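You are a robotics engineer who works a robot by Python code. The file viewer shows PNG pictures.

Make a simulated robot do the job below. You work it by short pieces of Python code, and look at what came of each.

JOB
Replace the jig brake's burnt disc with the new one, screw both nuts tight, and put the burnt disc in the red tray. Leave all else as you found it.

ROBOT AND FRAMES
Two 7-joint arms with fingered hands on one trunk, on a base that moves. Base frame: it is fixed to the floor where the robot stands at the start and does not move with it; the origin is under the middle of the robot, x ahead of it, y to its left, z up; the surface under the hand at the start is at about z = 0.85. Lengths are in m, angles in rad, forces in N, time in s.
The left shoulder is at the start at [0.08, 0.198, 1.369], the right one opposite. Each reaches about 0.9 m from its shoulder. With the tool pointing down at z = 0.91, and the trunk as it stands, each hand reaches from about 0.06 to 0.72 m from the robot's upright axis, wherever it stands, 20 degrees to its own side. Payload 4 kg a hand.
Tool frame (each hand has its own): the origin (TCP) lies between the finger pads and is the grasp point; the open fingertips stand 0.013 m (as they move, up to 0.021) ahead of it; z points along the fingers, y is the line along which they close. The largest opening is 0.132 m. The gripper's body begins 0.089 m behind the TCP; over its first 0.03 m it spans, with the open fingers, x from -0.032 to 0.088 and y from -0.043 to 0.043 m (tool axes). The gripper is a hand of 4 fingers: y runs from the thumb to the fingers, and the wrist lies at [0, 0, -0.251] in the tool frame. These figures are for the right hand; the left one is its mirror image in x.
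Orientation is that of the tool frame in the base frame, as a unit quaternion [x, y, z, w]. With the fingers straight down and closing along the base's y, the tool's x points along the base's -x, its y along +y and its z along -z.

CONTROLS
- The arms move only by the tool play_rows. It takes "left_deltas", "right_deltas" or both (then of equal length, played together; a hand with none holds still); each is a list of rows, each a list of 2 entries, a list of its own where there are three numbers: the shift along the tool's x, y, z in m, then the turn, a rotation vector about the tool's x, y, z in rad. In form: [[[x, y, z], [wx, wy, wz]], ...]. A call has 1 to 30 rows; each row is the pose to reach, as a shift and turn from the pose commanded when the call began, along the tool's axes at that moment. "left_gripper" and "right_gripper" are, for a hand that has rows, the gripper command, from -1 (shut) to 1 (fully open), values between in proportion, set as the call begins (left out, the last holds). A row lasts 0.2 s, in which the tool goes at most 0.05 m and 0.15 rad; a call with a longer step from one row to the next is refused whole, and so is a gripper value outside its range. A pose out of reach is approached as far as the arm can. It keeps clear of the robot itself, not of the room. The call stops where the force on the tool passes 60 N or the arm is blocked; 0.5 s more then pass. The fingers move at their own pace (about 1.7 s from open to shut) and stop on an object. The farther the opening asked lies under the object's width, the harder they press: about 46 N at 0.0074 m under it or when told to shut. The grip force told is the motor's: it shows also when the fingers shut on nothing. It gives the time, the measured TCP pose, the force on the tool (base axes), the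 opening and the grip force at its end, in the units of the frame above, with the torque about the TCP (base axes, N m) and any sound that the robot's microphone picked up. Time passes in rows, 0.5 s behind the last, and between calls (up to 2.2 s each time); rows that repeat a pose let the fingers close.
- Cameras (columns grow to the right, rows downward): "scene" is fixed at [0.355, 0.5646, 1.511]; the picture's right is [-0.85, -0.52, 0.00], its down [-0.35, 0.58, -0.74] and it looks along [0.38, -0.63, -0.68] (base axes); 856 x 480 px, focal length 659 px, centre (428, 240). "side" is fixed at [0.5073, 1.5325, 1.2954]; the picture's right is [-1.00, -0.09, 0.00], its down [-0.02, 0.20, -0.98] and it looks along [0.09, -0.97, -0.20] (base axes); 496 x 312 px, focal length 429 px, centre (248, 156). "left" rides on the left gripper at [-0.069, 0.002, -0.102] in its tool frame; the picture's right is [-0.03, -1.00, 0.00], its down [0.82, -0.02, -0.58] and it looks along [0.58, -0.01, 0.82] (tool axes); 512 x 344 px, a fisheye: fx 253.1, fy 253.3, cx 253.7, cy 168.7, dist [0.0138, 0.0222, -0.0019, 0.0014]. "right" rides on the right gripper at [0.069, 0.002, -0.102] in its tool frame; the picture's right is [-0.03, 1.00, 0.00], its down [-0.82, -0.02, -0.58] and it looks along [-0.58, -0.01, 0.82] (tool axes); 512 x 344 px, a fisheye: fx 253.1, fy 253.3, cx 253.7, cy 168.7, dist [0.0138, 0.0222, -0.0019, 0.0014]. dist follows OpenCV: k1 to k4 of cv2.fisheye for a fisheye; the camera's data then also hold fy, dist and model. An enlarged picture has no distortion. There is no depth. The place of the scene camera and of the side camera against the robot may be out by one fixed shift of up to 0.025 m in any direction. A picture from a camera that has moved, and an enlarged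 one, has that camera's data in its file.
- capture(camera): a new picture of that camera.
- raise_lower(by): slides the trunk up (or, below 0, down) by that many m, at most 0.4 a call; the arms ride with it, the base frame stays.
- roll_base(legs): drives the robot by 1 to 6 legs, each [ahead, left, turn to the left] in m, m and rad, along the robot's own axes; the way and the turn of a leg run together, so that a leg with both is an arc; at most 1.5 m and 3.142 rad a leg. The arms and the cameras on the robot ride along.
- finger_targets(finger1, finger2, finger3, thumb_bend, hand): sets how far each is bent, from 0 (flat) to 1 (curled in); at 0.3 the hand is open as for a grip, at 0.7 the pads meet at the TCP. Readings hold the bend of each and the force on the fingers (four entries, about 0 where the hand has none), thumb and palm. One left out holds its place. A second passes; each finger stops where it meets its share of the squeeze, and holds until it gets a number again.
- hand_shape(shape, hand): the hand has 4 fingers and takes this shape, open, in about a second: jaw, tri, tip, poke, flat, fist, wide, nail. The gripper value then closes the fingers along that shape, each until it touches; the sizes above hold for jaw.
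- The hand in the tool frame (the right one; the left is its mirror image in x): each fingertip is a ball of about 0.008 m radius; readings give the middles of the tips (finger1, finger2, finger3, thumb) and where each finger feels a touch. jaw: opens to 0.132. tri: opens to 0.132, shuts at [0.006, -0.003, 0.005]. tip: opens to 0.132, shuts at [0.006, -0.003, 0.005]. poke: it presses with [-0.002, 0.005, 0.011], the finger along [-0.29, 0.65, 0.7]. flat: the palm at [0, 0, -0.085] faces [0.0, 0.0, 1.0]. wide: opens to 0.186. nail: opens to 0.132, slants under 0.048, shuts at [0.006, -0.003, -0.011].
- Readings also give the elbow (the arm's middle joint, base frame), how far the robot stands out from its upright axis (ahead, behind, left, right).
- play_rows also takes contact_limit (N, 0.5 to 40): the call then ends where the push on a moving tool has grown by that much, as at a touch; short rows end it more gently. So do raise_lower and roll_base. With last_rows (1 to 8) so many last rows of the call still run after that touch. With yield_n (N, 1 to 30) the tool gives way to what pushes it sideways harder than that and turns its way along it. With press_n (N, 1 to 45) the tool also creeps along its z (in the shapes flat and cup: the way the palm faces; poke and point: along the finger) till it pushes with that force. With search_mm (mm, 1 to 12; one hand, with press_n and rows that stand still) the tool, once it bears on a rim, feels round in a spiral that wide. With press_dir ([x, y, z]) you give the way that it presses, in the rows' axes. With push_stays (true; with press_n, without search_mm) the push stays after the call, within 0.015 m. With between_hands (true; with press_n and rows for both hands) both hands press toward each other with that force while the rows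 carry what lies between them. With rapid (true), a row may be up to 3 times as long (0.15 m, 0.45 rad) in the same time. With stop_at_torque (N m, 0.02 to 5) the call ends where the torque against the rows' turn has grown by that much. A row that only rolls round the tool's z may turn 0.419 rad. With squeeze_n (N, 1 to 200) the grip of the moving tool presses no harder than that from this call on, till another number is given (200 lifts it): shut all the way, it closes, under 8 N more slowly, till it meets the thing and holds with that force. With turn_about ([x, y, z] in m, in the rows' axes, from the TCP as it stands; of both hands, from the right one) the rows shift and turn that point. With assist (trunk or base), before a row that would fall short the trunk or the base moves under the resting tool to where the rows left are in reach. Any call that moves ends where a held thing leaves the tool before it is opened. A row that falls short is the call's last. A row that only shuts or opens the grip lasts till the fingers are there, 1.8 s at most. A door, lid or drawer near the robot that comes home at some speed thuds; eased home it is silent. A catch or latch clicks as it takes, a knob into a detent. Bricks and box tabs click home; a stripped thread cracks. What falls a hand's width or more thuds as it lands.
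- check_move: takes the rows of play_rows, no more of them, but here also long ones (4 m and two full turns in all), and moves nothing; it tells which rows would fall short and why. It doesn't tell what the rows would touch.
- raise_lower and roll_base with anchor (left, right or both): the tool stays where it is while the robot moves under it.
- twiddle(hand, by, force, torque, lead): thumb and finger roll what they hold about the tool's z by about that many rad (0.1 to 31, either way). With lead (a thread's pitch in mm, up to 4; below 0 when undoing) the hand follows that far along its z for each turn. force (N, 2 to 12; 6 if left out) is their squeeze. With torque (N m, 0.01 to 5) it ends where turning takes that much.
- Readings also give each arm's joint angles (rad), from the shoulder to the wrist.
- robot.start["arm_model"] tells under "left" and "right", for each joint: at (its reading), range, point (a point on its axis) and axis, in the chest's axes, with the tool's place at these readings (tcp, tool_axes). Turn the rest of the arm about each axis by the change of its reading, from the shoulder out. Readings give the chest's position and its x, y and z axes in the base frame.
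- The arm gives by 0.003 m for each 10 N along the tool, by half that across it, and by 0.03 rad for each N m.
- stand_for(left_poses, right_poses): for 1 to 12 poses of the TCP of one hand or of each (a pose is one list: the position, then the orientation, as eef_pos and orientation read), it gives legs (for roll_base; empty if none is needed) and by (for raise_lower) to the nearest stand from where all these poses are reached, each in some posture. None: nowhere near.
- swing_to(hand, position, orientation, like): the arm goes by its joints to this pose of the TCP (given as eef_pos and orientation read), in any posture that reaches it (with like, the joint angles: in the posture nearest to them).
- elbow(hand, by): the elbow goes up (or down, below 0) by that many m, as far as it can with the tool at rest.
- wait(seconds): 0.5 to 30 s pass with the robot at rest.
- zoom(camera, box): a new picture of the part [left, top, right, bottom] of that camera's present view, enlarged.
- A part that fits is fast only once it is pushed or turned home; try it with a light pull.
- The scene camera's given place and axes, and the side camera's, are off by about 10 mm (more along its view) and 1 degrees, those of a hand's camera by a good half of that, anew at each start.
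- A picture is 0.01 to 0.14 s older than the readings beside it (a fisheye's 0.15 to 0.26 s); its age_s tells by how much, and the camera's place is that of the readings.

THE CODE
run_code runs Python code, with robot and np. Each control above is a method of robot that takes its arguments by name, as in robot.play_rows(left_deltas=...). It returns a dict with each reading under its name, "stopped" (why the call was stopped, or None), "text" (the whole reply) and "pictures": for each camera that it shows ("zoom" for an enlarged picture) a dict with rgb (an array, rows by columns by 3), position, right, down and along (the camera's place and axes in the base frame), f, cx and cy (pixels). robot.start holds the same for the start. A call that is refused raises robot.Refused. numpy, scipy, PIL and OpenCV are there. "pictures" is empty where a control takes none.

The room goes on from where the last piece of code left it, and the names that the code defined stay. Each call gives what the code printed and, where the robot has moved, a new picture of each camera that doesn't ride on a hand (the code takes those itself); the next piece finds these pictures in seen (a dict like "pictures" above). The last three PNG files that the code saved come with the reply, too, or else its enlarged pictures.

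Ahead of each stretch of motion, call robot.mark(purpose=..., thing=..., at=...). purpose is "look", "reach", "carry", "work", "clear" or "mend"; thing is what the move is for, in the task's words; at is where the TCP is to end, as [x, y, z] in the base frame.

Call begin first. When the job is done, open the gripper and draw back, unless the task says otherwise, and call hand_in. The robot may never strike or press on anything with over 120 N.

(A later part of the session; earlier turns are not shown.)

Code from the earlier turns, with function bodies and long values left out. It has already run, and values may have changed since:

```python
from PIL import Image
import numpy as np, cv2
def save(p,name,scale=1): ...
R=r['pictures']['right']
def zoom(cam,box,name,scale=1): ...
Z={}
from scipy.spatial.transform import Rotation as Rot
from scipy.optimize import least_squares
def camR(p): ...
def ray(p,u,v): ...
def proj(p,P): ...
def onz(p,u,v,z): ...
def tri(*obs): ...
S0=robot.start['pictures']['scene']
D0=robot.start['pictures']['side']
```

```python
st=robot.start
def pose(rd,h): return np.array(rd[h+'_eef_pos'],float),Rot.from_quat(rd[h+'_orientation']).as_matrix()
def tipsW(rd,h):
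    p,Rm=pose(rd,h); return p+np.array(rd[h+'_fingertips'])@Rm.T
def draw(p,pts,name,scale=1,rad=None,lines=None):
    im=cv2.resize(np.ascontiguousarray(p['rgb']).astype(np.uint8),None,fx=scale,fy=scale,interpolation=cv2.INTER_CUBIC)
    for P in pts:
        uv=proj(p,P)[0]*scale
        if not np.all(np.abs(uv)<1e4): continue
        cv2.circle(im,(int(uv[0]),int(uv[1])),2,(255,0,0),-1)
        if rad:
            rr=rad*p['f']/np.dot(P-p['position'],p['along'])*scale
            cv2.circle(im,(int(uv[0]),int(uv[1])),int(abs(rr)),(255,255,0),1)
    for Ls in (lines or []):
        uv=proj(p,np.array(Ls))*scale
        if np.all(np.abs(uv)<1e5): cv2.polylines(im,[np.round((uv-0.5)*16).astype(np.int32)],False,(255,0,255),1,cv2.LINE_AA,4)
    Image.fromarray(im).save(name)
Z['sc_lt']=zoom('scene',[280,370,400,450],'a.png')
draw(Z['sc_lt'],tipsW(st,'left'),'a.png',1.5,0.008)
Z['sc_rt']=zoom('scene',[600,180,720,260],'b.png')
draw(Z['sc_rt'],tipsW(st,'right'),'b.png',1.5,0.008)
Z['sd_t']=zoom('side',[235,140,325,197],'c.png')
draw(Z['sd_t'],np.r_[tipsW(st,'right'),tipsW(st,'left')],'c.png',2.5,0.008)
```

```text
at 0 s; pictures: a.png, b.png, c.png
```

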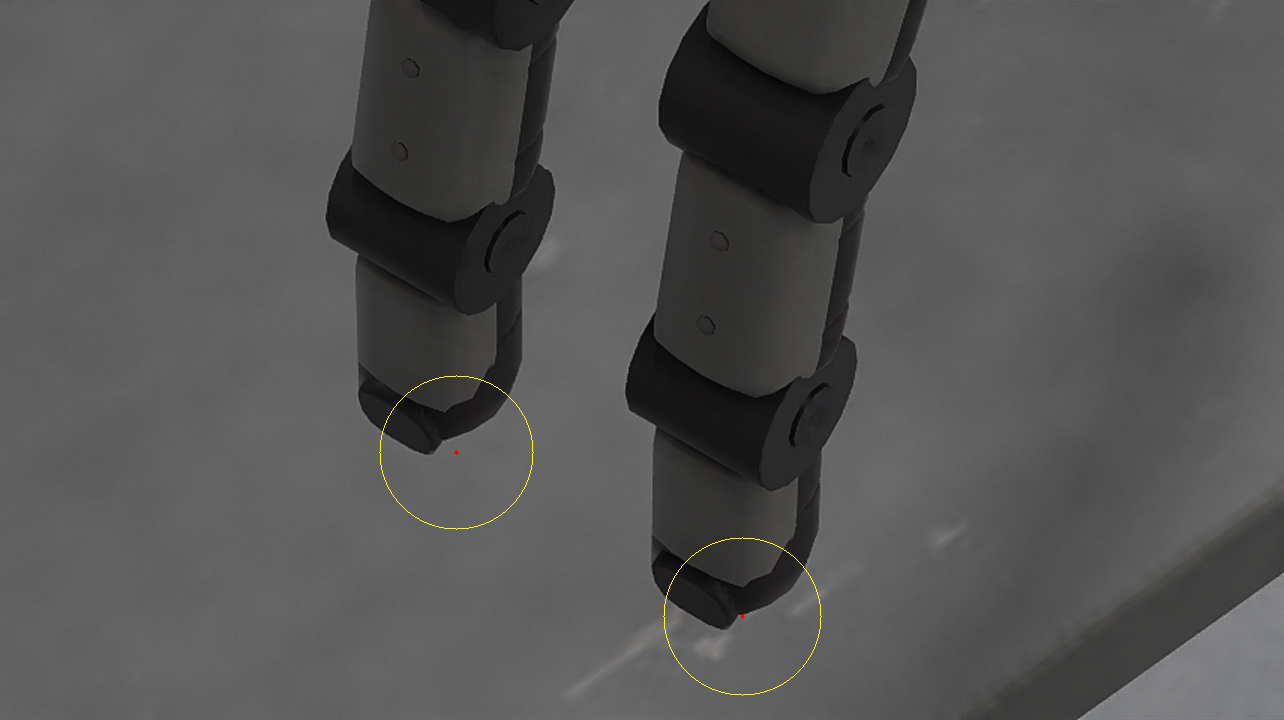

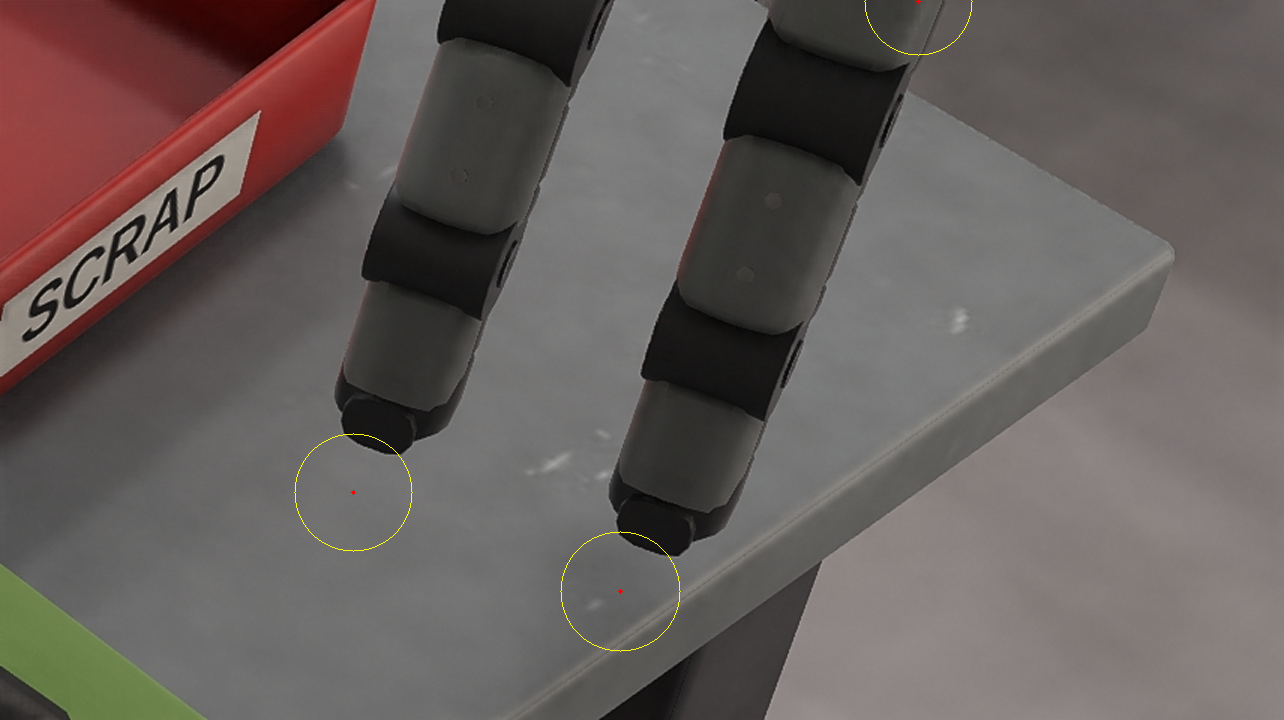

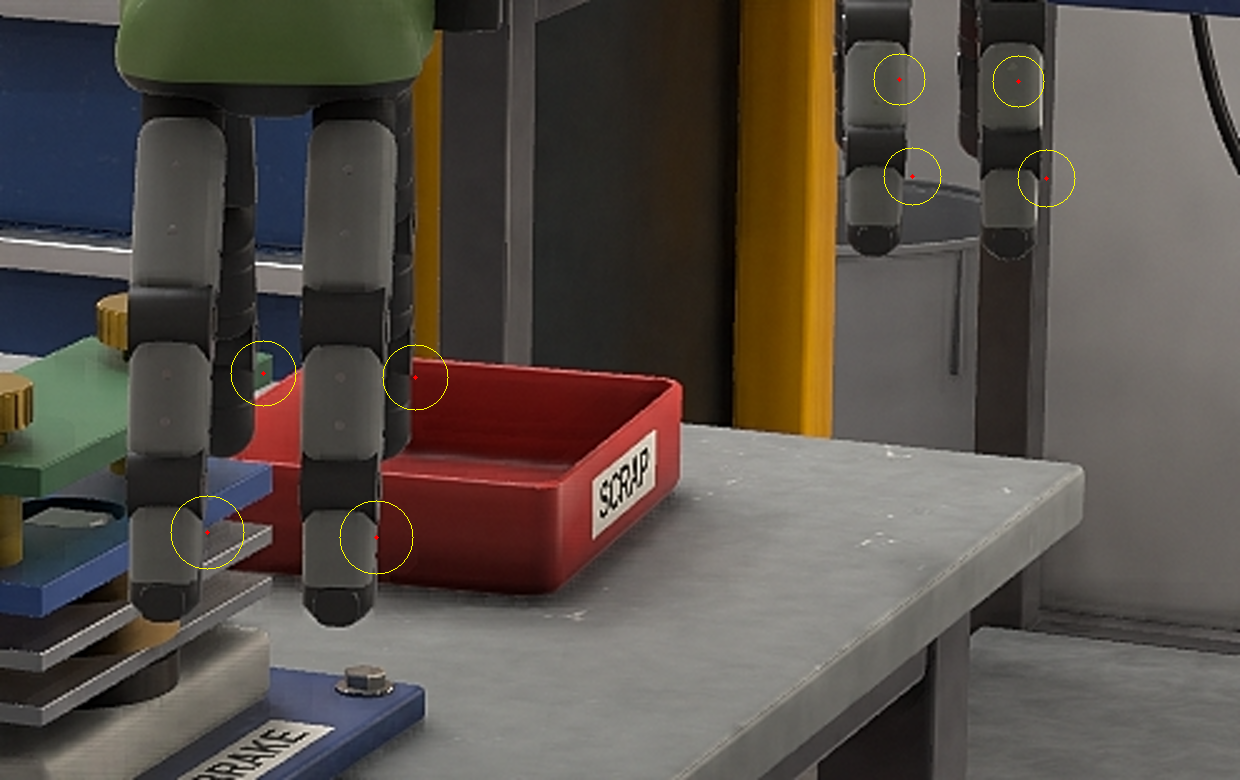

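```python
Z['l_t']=zoom('left',[60,80,450,220],'a.png')
draw(Z['l_t'],tipsW(st,'left'),'a.png',2,0.008)
Z['r_t']=zoom('right',[60,80,450,220],'b.png')
draw(Z['r_t'],tipsW(st,'right'),'b.png',2,0.008)
Z['sd_rail']=zoom('side',[90,195,230,265],'c.png',2.5)
```

```text
at 0 s; pictures: a.png, b.png, c.png
```

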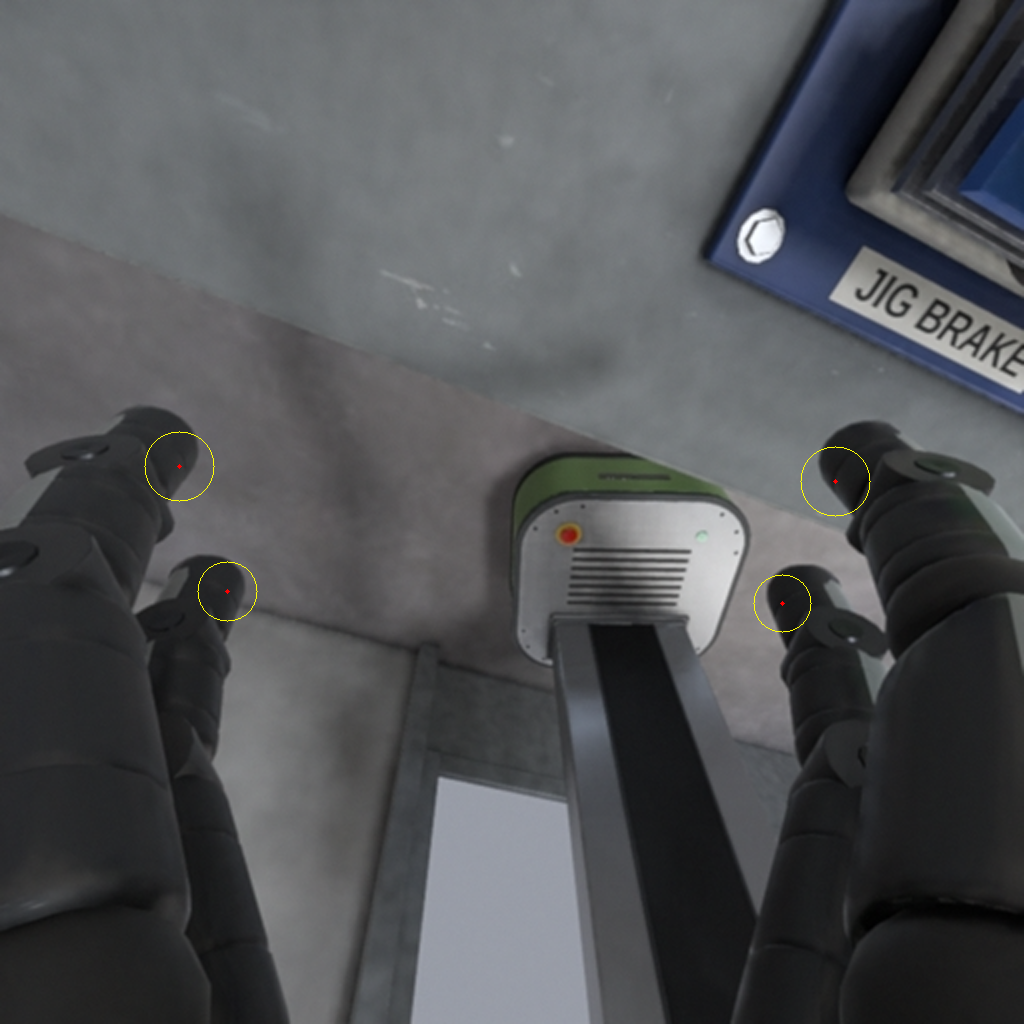

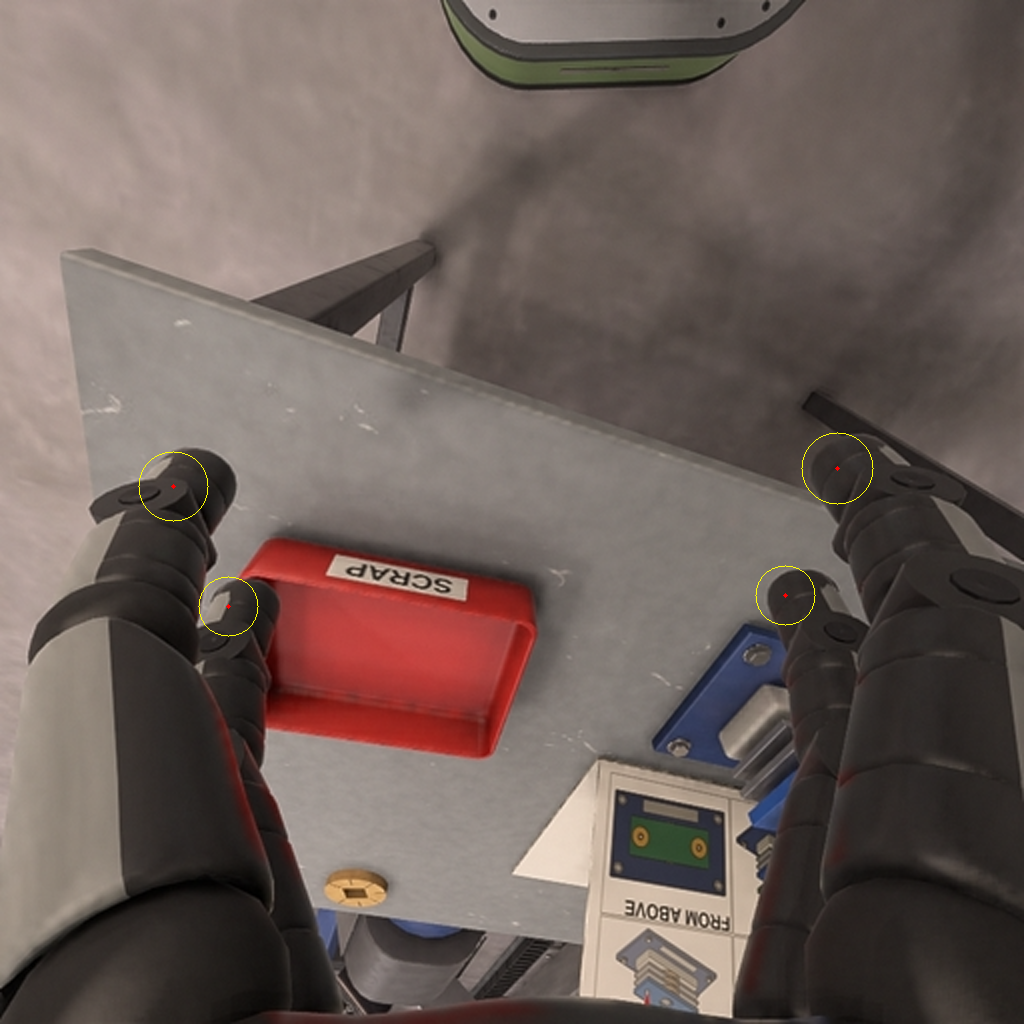

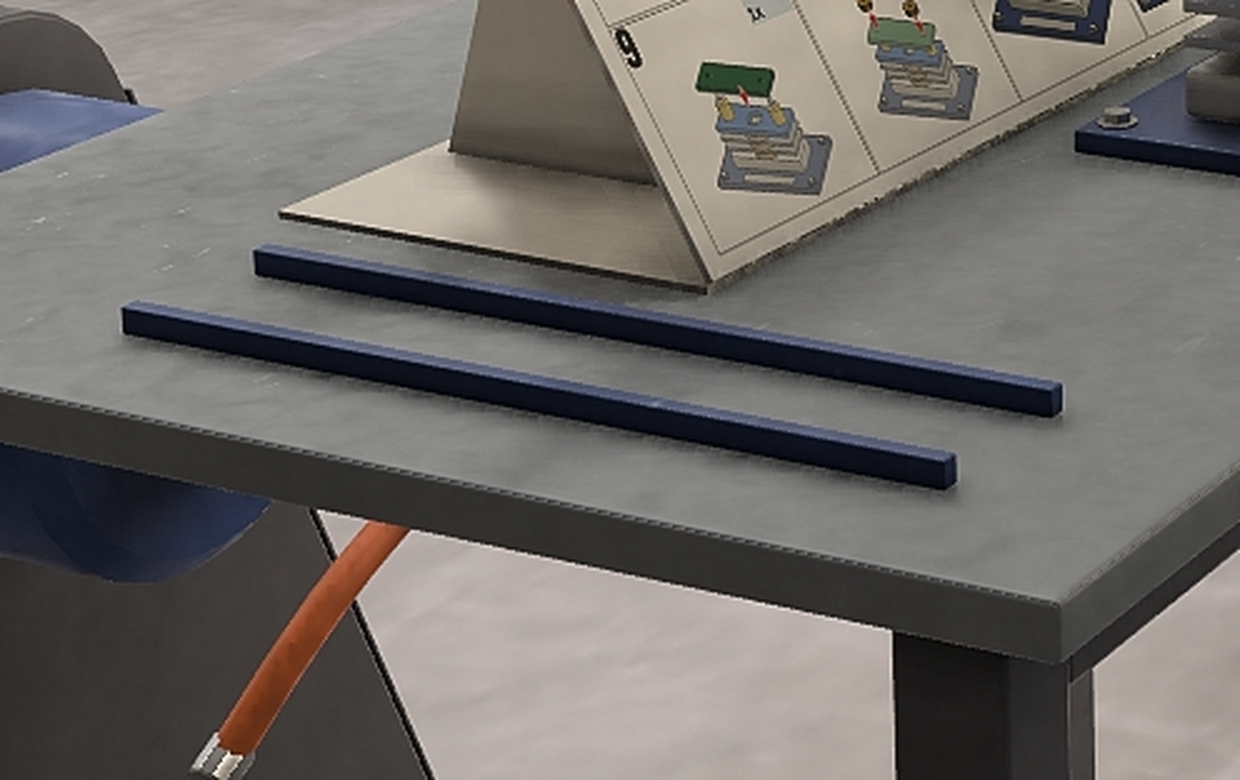

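```python
def tipzooms(h,rd,name):
    p=robot.capture(camera=h)['pictures'][h]
    ims=[];zs=[]
    for P in tipsW(rd,h):
        u,v=proj(p,P)[0]
        z=robot.zoom(camera=h,box=[int(u-30),int(v-30),int(u+30),int(v+30)])['pictures']['zoom']; zs.append(z)
        g=np.clip((z['rgb']/255.)**0.6*255,0,255).astype(np.uint8); ims.append(g)
    Image.fromarray(np.vstack([np.hstack(ims[:2]),np.hstack(ims[2:])])).save(name)
    return zs
TZ={h:tipzooms(h,st,n) for h,n in [('left','a.png'),('right','b.png')]}
```

```text
at 0 s; pictures: a.png, b.png
```

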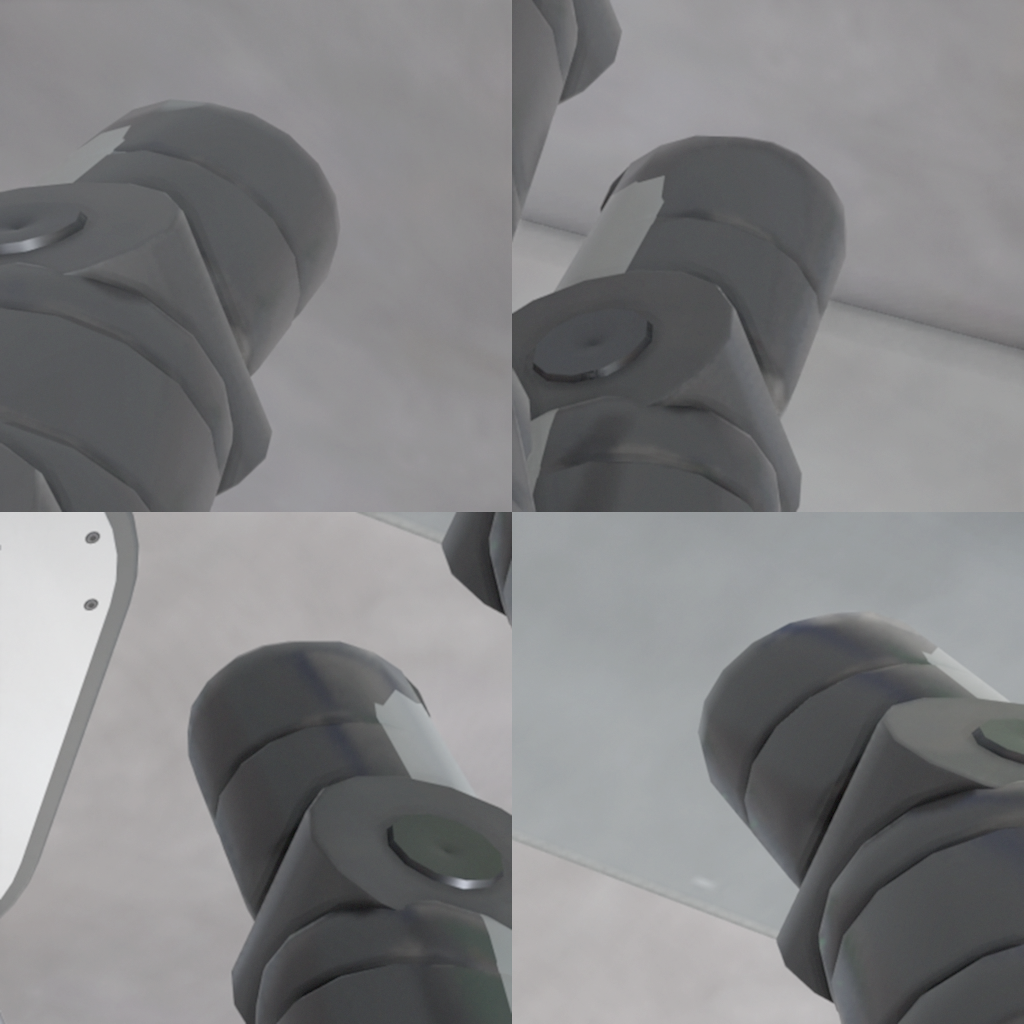

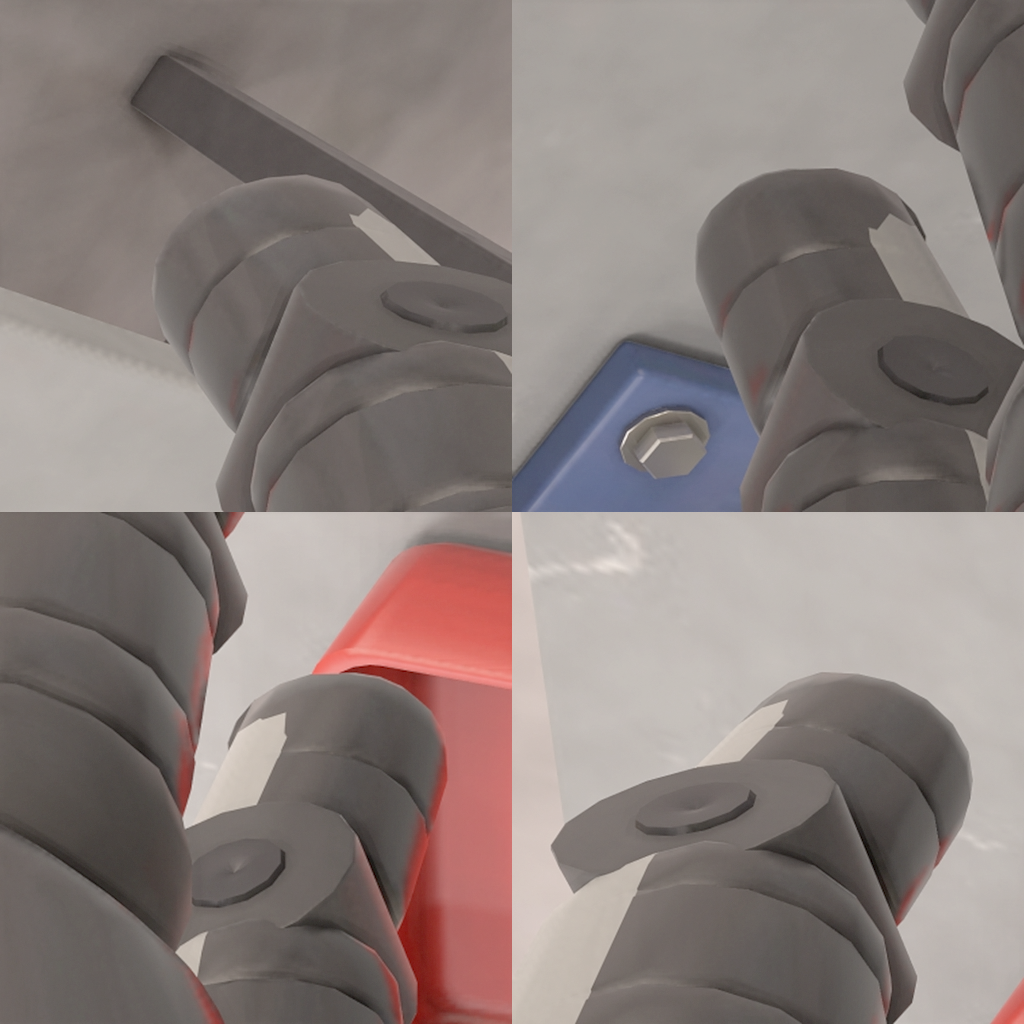

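```python
# ---- general bundle adjustment ----
PAR={}; SIG={}
def addp(n,v,s): PAR[n]=np.atleast_1d(np.array(v,float)); SIG[n]=(np.atleast_1d(np.array(v,float)),np.ones(len(PAR[n]))*s)
for c in ['scene','side']:
    addp(c+'_t',[0,0,0],0.015); addp(c+'_r',[0,0,0],0.015)
for c in ['left','right']:
    addp(c+'_t',[0,0,0],0.005); addp(c+'_r',[0,0,0],0.009)
def corr(p,cam,P=None):
    P=P or PAR
    q=dict(p); Rc=camR(p)
    U,_,Vt=np.linalg.svd(Rc); Rc=U@Vt
    q['position']=np.array(p['position'],float)+Rc.T@P[cam+'_t']
    R2=Rot.from_rotvec(P[cam+'_r']).as_matrix()@Rc
    q['right'],q['down'],q['along']=R2
    return q
addp('bxy',[0.675,0.035],0.05); addp('byaw',-0.37,0.1); addp('zt',0.85,0.01)
for n,v in dict(Ba=0.078,Bb=0.05,hbolt=0.016,La=0.09,Lb=0.06,hb=0.01,Pa=0.075,Pb=0.03,Sa=0.054,hs=0.115,gt=0.1,gb=0.092,bt=0.07,bb=0.06,s2t=0.053,s2b=0.048,s1t=0.04,s1b=0.035).items(): addp(n,v,0.03)
def B2W(a,b,h,P=None):
    P=P or PAR; y=P['byaw'][0]
    return np.array([P['bxy'][0]+b*np.cos(y)-a*np.sin(y),P['bxy'][1]+b*np.sin(y)+a*np.cos(y),P['zt'][0]+h])
def W2B(X,P=None):
    P=P or PAR; y=P['byaw'][0]; d=np.array(X[:2])-P['bxy']
    return np.array([-d[0]*np.sin(y)+d[1]*np.cos(y),d[0]*np.cos(y)+d[1]*np.sin(y),X[2]-P['zt'][0]])
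SG={'NL':(1,-1),'FL':(1,1),'NR':(-1,-1),'FR':(-1,1)}
def bp(kind,c):
    if kind=='stud': return lambda P:B2W({'L':1,'R':-1}[c]*P['Sa'][0],0,P['hs'][0],P)
    sa,sb=SG[c]
    if kind=='bolt': return lambda P:B2W(sa*P['Ba'][0],sb*P['Bb'][0],P['hbolt'][0],P)
    if kind=='baset': return lambda P:B2W(sa*P['La'][0],sb*P['Lb'][0],P['hb'][0],P)
    if kind=='baseb': return lambda P:B2W(sa*P['La'][0],sb*P['Lb'][0],0,P)
    return lambda P:B2W(sa*P['Pa'][0],sb*P['Pb'][0],P[kind][0],P)
OBS=[]
def ob(cam,p,u,v,fn,sig=0.0004,tag=''):
    OBS.append((cam,{k:x for k,x in p.items() if k!='rgb'},u,v,fn,sig,tag))
def obs_b(cam,p,sc,lst,sig=0.0004):
    for k,c,u,v in lst: ob(cam,p,u/sc,v/sc,bp(k,c),sig*(2.5 if 'base' in k else 1),cam+':'+k+c)
def free(n,X0,s=0.2):
    if n not in PAR: addp(n,X0,s)
    return lambda P:P[n]
def ontable(n,X0,h=0):
    if n not in PAR: addp(n,X0[:2],0.2)
    return lambda P:np.r_[P[n],P['zt'][0]+h]
def solve(verbose=True,thr=2.0):
    names=list(PAR); idx=np.cumsum([0]+[len(PAR[n]) for n in names])
    def un(x): return {n:x[idx[i]:idx[i+1]] for i,n in enumerate(names)}
    loc=[]
    for cam,p,u,v,fn,sig,tag in OBS:
        Rc=camR(p); U,_,Vt=np.linalg.svd(Rc); Rc=U@Vt
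        q=dict(p); q['right'],q['down'],q['along']=np.eye(3); d=ray(q,u,v)[1]
        e1=np.cross(d,[0,1,0]); e1/=np.linalg.norm(e1); e2=np.cross(d,e1)
        loc.append((Rc,np.array(p['position'],float),np.array([e1,e2])))
    def res(x):
        P=un(x); r=[]; RR={c:Rot.from_rotvec(P[c+'_r']).as_matrix() for c in ['scene','side','left','right']}
        for (cam,p,u,v,fn,sig,tag),(Rc,o,E) in zip(OBS,loc):
            r.append(E@(RR[cam]@(Rc@(fn(P)-o)-P[cam+'_t']))/sig)
        for n in names: r.append((P[n]-SIG[n][0])/SIG[n][1])
        return np.concatenate(r)
    s=least_squares(res,np.concatenate([PAR[n] for n in names]),loss='soft_l1',x_scale=0.01)
    PAR.update(un(s.x)); r=res(s.x)
    C=np.linalg.pinv(s.jac.T@s.jac); sd=un(np.sqrt(np.diag(C)))
    if verbose:
        for i,o in enumerate(OBS):
            e=np.linalg.norm(r[2*i:2*i+2])
            if e>thr: print('  res',i,o[6],round(e*o[5]*1000,2),'mm')
        print('rms',np.sqrt(np.mean(r[:2*len(OBS)]**2)))
    return sd
obs_b('side',Z['side'],2.5,[('bolt','NL',635,655),('bolt','FL',248,600),('bolt','NR',954,454),('gt','NL',585,224),('gb','NL',585,256),('gt','FL',364,199),('gb','FL',364,231),('gt','NR',846,93),('gb','NR',846,122),('bt','NL',585,358),('bb','NL',585,394),('bt','FL',364,332),('bb','FL',365,365),('bt','NR',846,218),('bb','NR',846,251),('s2t','NL',585,433),('s2b','NL',585,453),('s2t','FL',365,407),('s2b','FL',365,426),('s2t','NR',846,287),('s2b','NR',846,305),('s1t','NL',585,497),('s1b','NL',585,517),('s1t','FL',366,469),('s1b','FL',366,488),('s1t','NR',846,347),('s1b','NR',846,365),('baset','NL',665,706),('baseb','NL',665,742),('baset','FL',173,637),('baseb','FL',173,672),('baset','NR',1021,472),('baseb','NR',1021,505),('stud','L',509,118)],0.0005)
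obs_b('left',Z['left'],2,[('bolt','NL',177,776),('bolt','FL',415,360),('bolt','NR',518,951),('gt','NL',508,731),('gb','NL',477,732),('gt','FL',893,277),('gb','FL',818,311),('gt','NR',897,977),('gb','NR',856,968),('bt','NL',402,733),('bb','NL',372,734),('bt','FL',641,396),('bb','FL',598,415),('bt','NR',742,937),('s2t','FL',550,439),('s2b','FL',531,448),('s1t','FL',489,467),('s1b','FL',473,475),('s2t','NR',678,923),('s1t','NR',628,910),('stud','L',882,565),('baset','FL',405,271),('baset','NL',122,800),('baset','NR',497,981)])
obs_b('right',Z['r_brake'],2,[('bolt','NR',462,232),('bolt','FR',263,467),('s1b','FR',398,513),('s1t','FR',398,533),('s1b','NR',519,388),('s1t','NR',526,404),('s2b','FR',413,568),('s2t','FR',415,587),('bb','FR',433,627),('bt','FR',441,656),('baset','FR',196,464),('baseb','FR',191,441),('baseb','NR',426,143)],0.0005)
obs_b('scene',Z['scene'],1.5,[('bolt','NL',400,579),('baseb','NL',392,684)])
# fingers
def tipfn(rd,h,i,par):
    p,Rm=pose(rd,h); t=np.array(rd[h+'_fingertips'][i]); t=np.array([np.sign(t[0])*0.018,np.sign(t[1])*0.074,0.005]); sx=1 if h=='right' else -1
    return lambda P:p+Rm@(t+P[par]*np.array([sx,np.sign(t[1]),1]))
addp('f_pin',[0.01,0.0,-0.02],0.01); addp('f_shell',[0.007,0.003,0.0],0.005); addp('f_ball',[0,0,0],0.0007)
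FP={'left':dict(f_pin=[(12,227),(83,343),(448,339),None],f_shell=[(130,126),(152,176),(375,190),(411,140)],f_ball=[(212,222),(218,250),(308,245),(318,225)]),
    'right':dict(f_pin=[(447,302),(425,364),(237,354),(185,291)],f_shell=[(349,214),(357,228),(286,201),(276,188)],f_ball=[(280,297),(300,283),(338,268),(338,281)])}
for h in FP:
    for par,l4 in FP[h].items():
        for i,uv in enumerate(l4):
            if uv: ob(h,TZ[h][i],*uv,tipfn(st,h,i,par),0.0007 if par=='f_ball' else 0.0002,h+par+str(i))
def ballfn(rd,h,i):
    X=tipsW(rd,h)[i]; return lambda P:X
for cam,zk,sc,h,i,u,v in [('scene','sc_lt',1.5,'left',0,440,372),('scene','sc_lt',1.5,'left',1,735,545),('scene','sc_rt',1.5,'right',0,680,485),('scene','sc_rt',1.5,'right',1,400,382),('side','sd_t',2.5,'left',0,165,588),('side','sd_t',2.5,'left',1,338,591),('side','sd_t',2.5,'right',0,1008,233),('side','sd_t',2.5,'right',1,874,229)]:
    print(cam,h,i,proj(Z[zk],tipsW(st,h)[i])*sc,u,v)
```

```text
scene left 0 [[456.6992 452.7902]] 440 372
scene left 1 [[742.5006 616.0641]] 735 545
scene right 0 [[620.1904 591.1671]] 680 485
scene right 1 [[353.6129 492.3371]] 400 382
side left 0 [[207.7767 532.1954]] 165 588
side left 1 [[376.955  537.4238]] 338 591
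side right 0 [[1046.4162  178.4011]] 1008 233
side right 1 [[912.9774 176.2978]] 874 229
at 0 s; pictures: none, as the robot has not moved
```

```python
for cam,zk,sc,h,i,u,v in [('scene','sc_lt',1.5,'left',0,440,372),('scene','sc_lt',1.5,'left',1,735,545),('scene','sc_rt',1.5,'right',0,672,485),('scene','sc_rt',1.5,'right',1,398,382),('side','sd_t',2.5,'left',0,165,588),('side','sd_t',2.5,'left',1,338,591),('side','sd_t',2.5,'right',0,1008,233),('side','sd_t',2.5,'right',1,874,229)]:
    ob(cam,Z[zk],u/sc,v/sc,ballfn(st,h,i),0.001,cam+h+str(i))
f=ontable('tabNR',[0.38,-0.31]); ob('scene',Z['sc_rt'],1172/1.5,252/1.5,f,0.0015,'tabNR'); ob('side',Z['sd_t'],1083/2.5,466/2.5,f,0.0015,'tabNR'); ob('right',Z['r_t'],63/2,258/2,f,0.0015,'tabNR')
f=ontable('scr1',[0.42,-0.25]); ob('scene',Z['sc_rt'],960/1.5,320/1.5,f,0.001,'scr1'); ob('side',Z['sd_t'],1006/2.5,490/2.5,f,0.001,'scr1'); ob('right',Z['r_t'],182/2,323/2,f,0.001,'scr1')
f=ontable('chartL',[0.87,0.3],0.001); ob('scene',S0,184.5,363,f,0.0015,'chartL'); ob('side',Z['sd_rail'],708/2.5,291/2.5,f,0.001,'chartL')
f=ontable('chartR',[0.71,-0.07],0.001); ob('right',Z['r_brake'],57/2,482/2,f,0.001,'chartR')
f=free('r1far',[1.06,0.35,0.86]); ob('scene',S0,45.5,325,f,0.0015,'r1far'); ob('side',Z['sd_rail'],129/2.5,304/2.5,f,0.001,'r1far')
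f=free('r2far',[1.04,0.29,0.86]); ob('scene',S0,97.5,301,f,0.0015,'r2far'); ob('side',Z['sd_rail'],261/2.5,247/2.5,f,0.001,'r2far')
f=free('ndisc_c',[0.9,-0.3,0.862]); ob('scene',Z['s_disc'],347,259,f,0.0005,'ndisc'); ob('right',Z['r_disc'],326/1.5,344/1.5,f,0.0005,'ndisc')
sd=solve()
for n in PAR: print(n,PAR[n],sd[n])
```

```text
res 36 left:boltNR 1.74 mm
  res 43 left:btNL 1.84 mm
  res 60 right:s1bFR 2.06 mm
  res 77 leftf_shell1 0.7 mm
  res 78 leftf_shell2 0.43 mm
  res 87 rightf_pin3 0.4 mm
  res 89 rightf_shell1 0.56 mm
  res 90 rightf_shell2 0.56 mm
  res 96 sceneleft0 2.4 mm
  res 97 sceneleft1 2.91 mm
rms 0.8490327470825435
scene_t [0.0028 0.0025 0.0115] [0.0025 0.0034 0.002 ]
scene_r [0.0165 0.0062 0.0051] [0.0042 0.0032 0.0022]
side_t [ 0.0033 -0.0019  0.0029] [0.0031 0.0031 0.0045]
side_r [-0.0076 -0.0043  0.001 ] [0.0022 0.0021 0.0022]
left_t [-0.0007  0.0022  0.0081] [0.0005 0.0006 0.0008]
left_r [ 0.0058 -0.0028 -0.0027] [0.003  0.0031 0.0014]
right_t [-0.004   0.0014 -0.001 ] [0.0007 0.0008 0.0008]
right_r [-0.0087  0.0036  0.0051] [0.0027 0.0046 0.0017]
bxy [0.6651 0.0699] [0.0005 0.0005]
byaw [-0.3382] [0.0024]
zt [0.851] [0.0009]
Ba [0.0873] [0.0004]
Bb [0.0469] [0.0003]
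hbolt [0.0143] [0.0006]
La [0.0989] [0.0006]
Lb [0.0593] [0.0004]
hb [0.0079] [0.0008]
Pa [0.07] [0.0003]
Pb [0.0267] [0.0001]
Sa [0.0535] [0.0009]
hs [0.1206] [0.0008]
gt [0.1034] [0.0007]
gb [0.0965] [0.0007]
bt [0.0737] [0.0006]
bb [0.0662] [0.0007]
s2t [0.0571] [0.0006]
s2b [0.0525] [0.0006]
s1t [0.0428] [0.0006]
s1b [0.0383] [0.0006]
f_pin [ 0.0093 -0.0052 -0.0238] [0.0008 0.0005 0.001 ]
f_shell [ 0.0085 -0.0008 -0.0065] [0.0007 0.0007 0.0013]
f_ball [-0.0008 -0.0001 -0.0017] [0.0007 0.0006 0.0011]
tabNR [ 0.3808 -0.3144] [0.0012 0.0021]
scr1 [ 0.4062 -0.2775] [0.0008 0.0015]
chartL [0.8518 0.3123] [0.0015 0.002 ]
chartR [ 0.7055 -0.0806] [0.0022 0.0014]
r1far [1.0351 0.3651 0.8596] [0.0024 0.0027 0.002 ]
r2far [1.0132 0.305  0.8596] [0.0023 0.0027 0.0019]
ndisc_c [ 0.8967 -0.3093  0.8589] [0.0025 0.0021 0.0019]
at 0 s; pictures: none, as the robot has not moved
```

```python
zt=PAR['zt'][0]
cS=corr(S0,'scene'); cR=corr(Z['sd_rail'],'side'); cD=corr(Z['side'],'side'); cL=corr(Z['left'],'left')
def show(n,X): print(n,np.round(X,4),'B',W2B(X))
for n,uv,h in [('r1 near bottom',(950,490),0),('r2 near bottom',(1053,417),0),('r1 far bottom',(122,333),0),('r2 far bottom',(254,275),0),('r1 near bottom inner',(957,483),0),('tabNL',(1060,602),0)]:
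    show(n,onz(cR,uv[0]/2.5,uv[1]/2.5,zt+h))
def height_at(p,u,v,X):
    o,d=ray(p,u,v); t=np.dot(X[:2]-o[:2],d[:2])/np.dot(d[:2],d[:2]); return o[2]+t*d[2]-zt
X=onz(cR,950/2.5,490/2.5,zt); print('rail h',height_at(cR,950/2.5,460/2.5,X))
for n,uv in dict(rail1a=(45.5,325),rail1b=(116,478),rail2a=(97.5,301),rail2b=(199,478)).items(): show(n,onz(cS,*uv,zt+0.01))
for n,uv in dict(tray1=(571,146),tray2=(630,176),tray3=(511,182),tray4=(575,214)).items(): show(n,onz(cS,*uv,zt+0.033))
show('chartL',np.r_[PAR['chartL'],zt]); show('chartR',np.r_[PAR['chartR'],zt]); show('tabNR',np.r_[PAR['tabNR'],zt])
cD0=corr(D0,'side')
X,e=tri((cS,62,121),(cD0,126,130)); show('chart top L',X); print(e)
X,e=tri((cS,390,13),(cD0,200,116.5)); show('chart top R',X); print(e)
cq=corr(Z['r_disc'],'right')
for uv in [(391,368),(326,344),(435,344),(454,391),(347,394),(241,355),(540,378)]: show('ndisc',onz(cq,uv[0]/1.5,uv[1]/1.5,zt+0.0095))
sl=B2W(PAR['Sa'][0],0,0.1); dist=np.dot(sl-cD['position'],cD['along']); k=dist/cD['f']/2.5
print('mm/px',k*1000,'nut dia',(578-441)*k,'boss',(546-473)*k,'spacer',(563-458)*k,'stud',(531-491)*k)
for n,v in dict(nut_top_c=123,nut_top_front=136,nut_bot_c=171,boss_bot_c=192).items(): print(n,height_at(cD,509/2.5,v/2.5,sl))
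X=B2W(PAR['Pa'][0],-PAR['Pb'][0],0); print('block top',height_at(cD,585/2.5,560/2.5,X))
show('stud L',bp('stud','L')(PAR)); show('stud R',bp('stud','R')(PAR))
show('robot',np.array([0,0,zt]))
```

```text
r1 near bottom [0.7337 0.4754 0.851 ] B [ 0.4053 -0.0698  0.    ]
r2 near bottom [0.7135 0.4146 0.851 ] B [ 0.3413 -0.0687  0.    ]
r1 far bottom [1.0359 0.3698 0.851 ] B [0.406  0.2503 0.    ]
r2 far bottom [1.0143 0.31   0.851 ] B [0.3424 0.2498 0.    ]
r1 near bottom inner [0.7327 0.4699 0.851 ] B [ 0.3998 -0.0689  0.    ]
tabNL [0.6868 0.551  0.851 ] B [ 0.4611 -0.1392  0.    ]
rail h 0.009516823217655013
rail1a [1.0339 0.3655 0.861 ] B [0.4013 0.2499 0.01  ]
rail1b [0.7961 0.4531 0.861 ] B [ 0.405  -0.0035  0.01  ]
rail2a [1.012  0.3056 0.861 ] B [0.3375 0.249  0.01  ]
rail2b [0.724  0.4085 0.861 ] B [ 0.339  -0.0567  0.01  ]
tray1 [ 0.6187 -0.2992  0.884 ] B [-0.3635  0.0787  0.033 ]
tray2 [ 0.5124 -0.2739  0.884 ] B [-0.375  -0.0299  0.033 ]
tray3 [ 0.6589 -0.1663  0.884 ] B [-0.2248  0.0725  0.033 ]
tray4 [ 0.5492 -0.1489  0.884 ] B [-0.2448 -0.0367  0.033 ]
chartL [0.8518 0.3123 0.851 ] B [0.2907 0.0958 0.    ]
chartR [ 0.7055 -0.0806  0.851 ] B [-0.1285  0.088   0.    ]
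tabNR [ 0.3808 -0.3144  0.851 ] B [-0.4568 -0.1406  0.    ]
chart top L [0.9949 0.2596 1.1143] B [0.2884 0.2482 0.2633]
[0.0008, 0.0008]
chart top R [ 0.8432 -0.1318  1.1165] B [-0.1311  0.235   0.2655]
[0.0005, 0.0005]
ndisc [ 0.9035 -0.2975  0.8605] B [-0.2675  0.3469  0.0095]
ndisc [ 0.8932 -0.3083  0.8605] B [-0.281   0.3407  0.0095]
ndisc [ 0.8934 -0.287   0.8605] B [-0.2609  0.3339  0.0095]
ndisc [ 0.9136 -0.2869  0.8605] B [-0.2541  0.3529  0.0095]
ndisc [ 0.9148 -0.3085  0.8605] B [-0.2741  0.3611  0.0095]
ndisc [ 0.8977 -0.3259  0.8605] B [-0.2962  0.3508  0.0095]
ndisc [ 0.9081 -0.2689  0.8605] B [-0.2389  0.3417  0.0095]
mm/px 0.2182467650620326 nut dia 0.029899806813498468 boss 0.01593201384952838 spacer 0.022915910331513425 stud 0.008729870602481305
nut_top_c 0.1196235989641059
nut_top_front 0.11672024165138717
nut_bot_c 0.1088921807732226
boss_bot_c 0.10418739696743096
block top 0.028607659661791462
stud L [0.6828 0.1203 0.9716] B [0.0535 0.     0.1206]
stud R [0.6473 0.0194 0.9716] B [-0.0535 -0.      0.1206]
robot [0.    0.    0.851] B [-0.2866 -0.6042  0.    ]
at 0 s; pictures: none, as the robot has not moved
```

```python
Z['u1']=zoom('scene',[380,320,660,480],'a.png',1.2)
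Z['u2']=zoom('side',[150,190,340,312],'b.png',2)
Z['u3']=zoom('right',[120,0,512,200],'c.png',2)
yaw=PAR['byaw'][0]
def Rdown(psi):  # tool pointing down, turned by psi about world z from the start orientation
    return Rot.from_euler('z',psi).as_matrix()@np.diag([-1.,1,-1])
def Q(Rm): return list(map(float,Rot.from_matrix(Rm).as_quat()))
def PS(X,Rm): return list(map(float,X))+Q(Rm)
RL=Rdown(yaw-np.pi/2); RRt=Rdown(yaw-np.pi/2)
lp=[PS(B2W(0.054,0,0.12),RL),PS(B2W(-0.054,0,0.12),RL),PS(B2W(0,0,0.04),RL),PS(B2W(0.37,0.055,0.015),RL),PS(B2W(0.37,-0.035,0.015),RL),PS(B2W(0,0,0.19),RL)]
rp=[PS(B2W(0,0,0.04),RRt),PS(B2W(-0.2675,0.347,0.012),Rdown(-np.pi/2)),PS(B2W(-0.2675,0.347,0.1),Rdown(-np.pi/2)),PS(B2W(-0.3,0.02,0.02),RRt)]
s=robot.stand_for(left_poses=lp,right_poses=rp); print(s['text'])
```

```text
legs: None
by: None
at 0 s; pictures: scene, side, a.png, b.png, c.png
```

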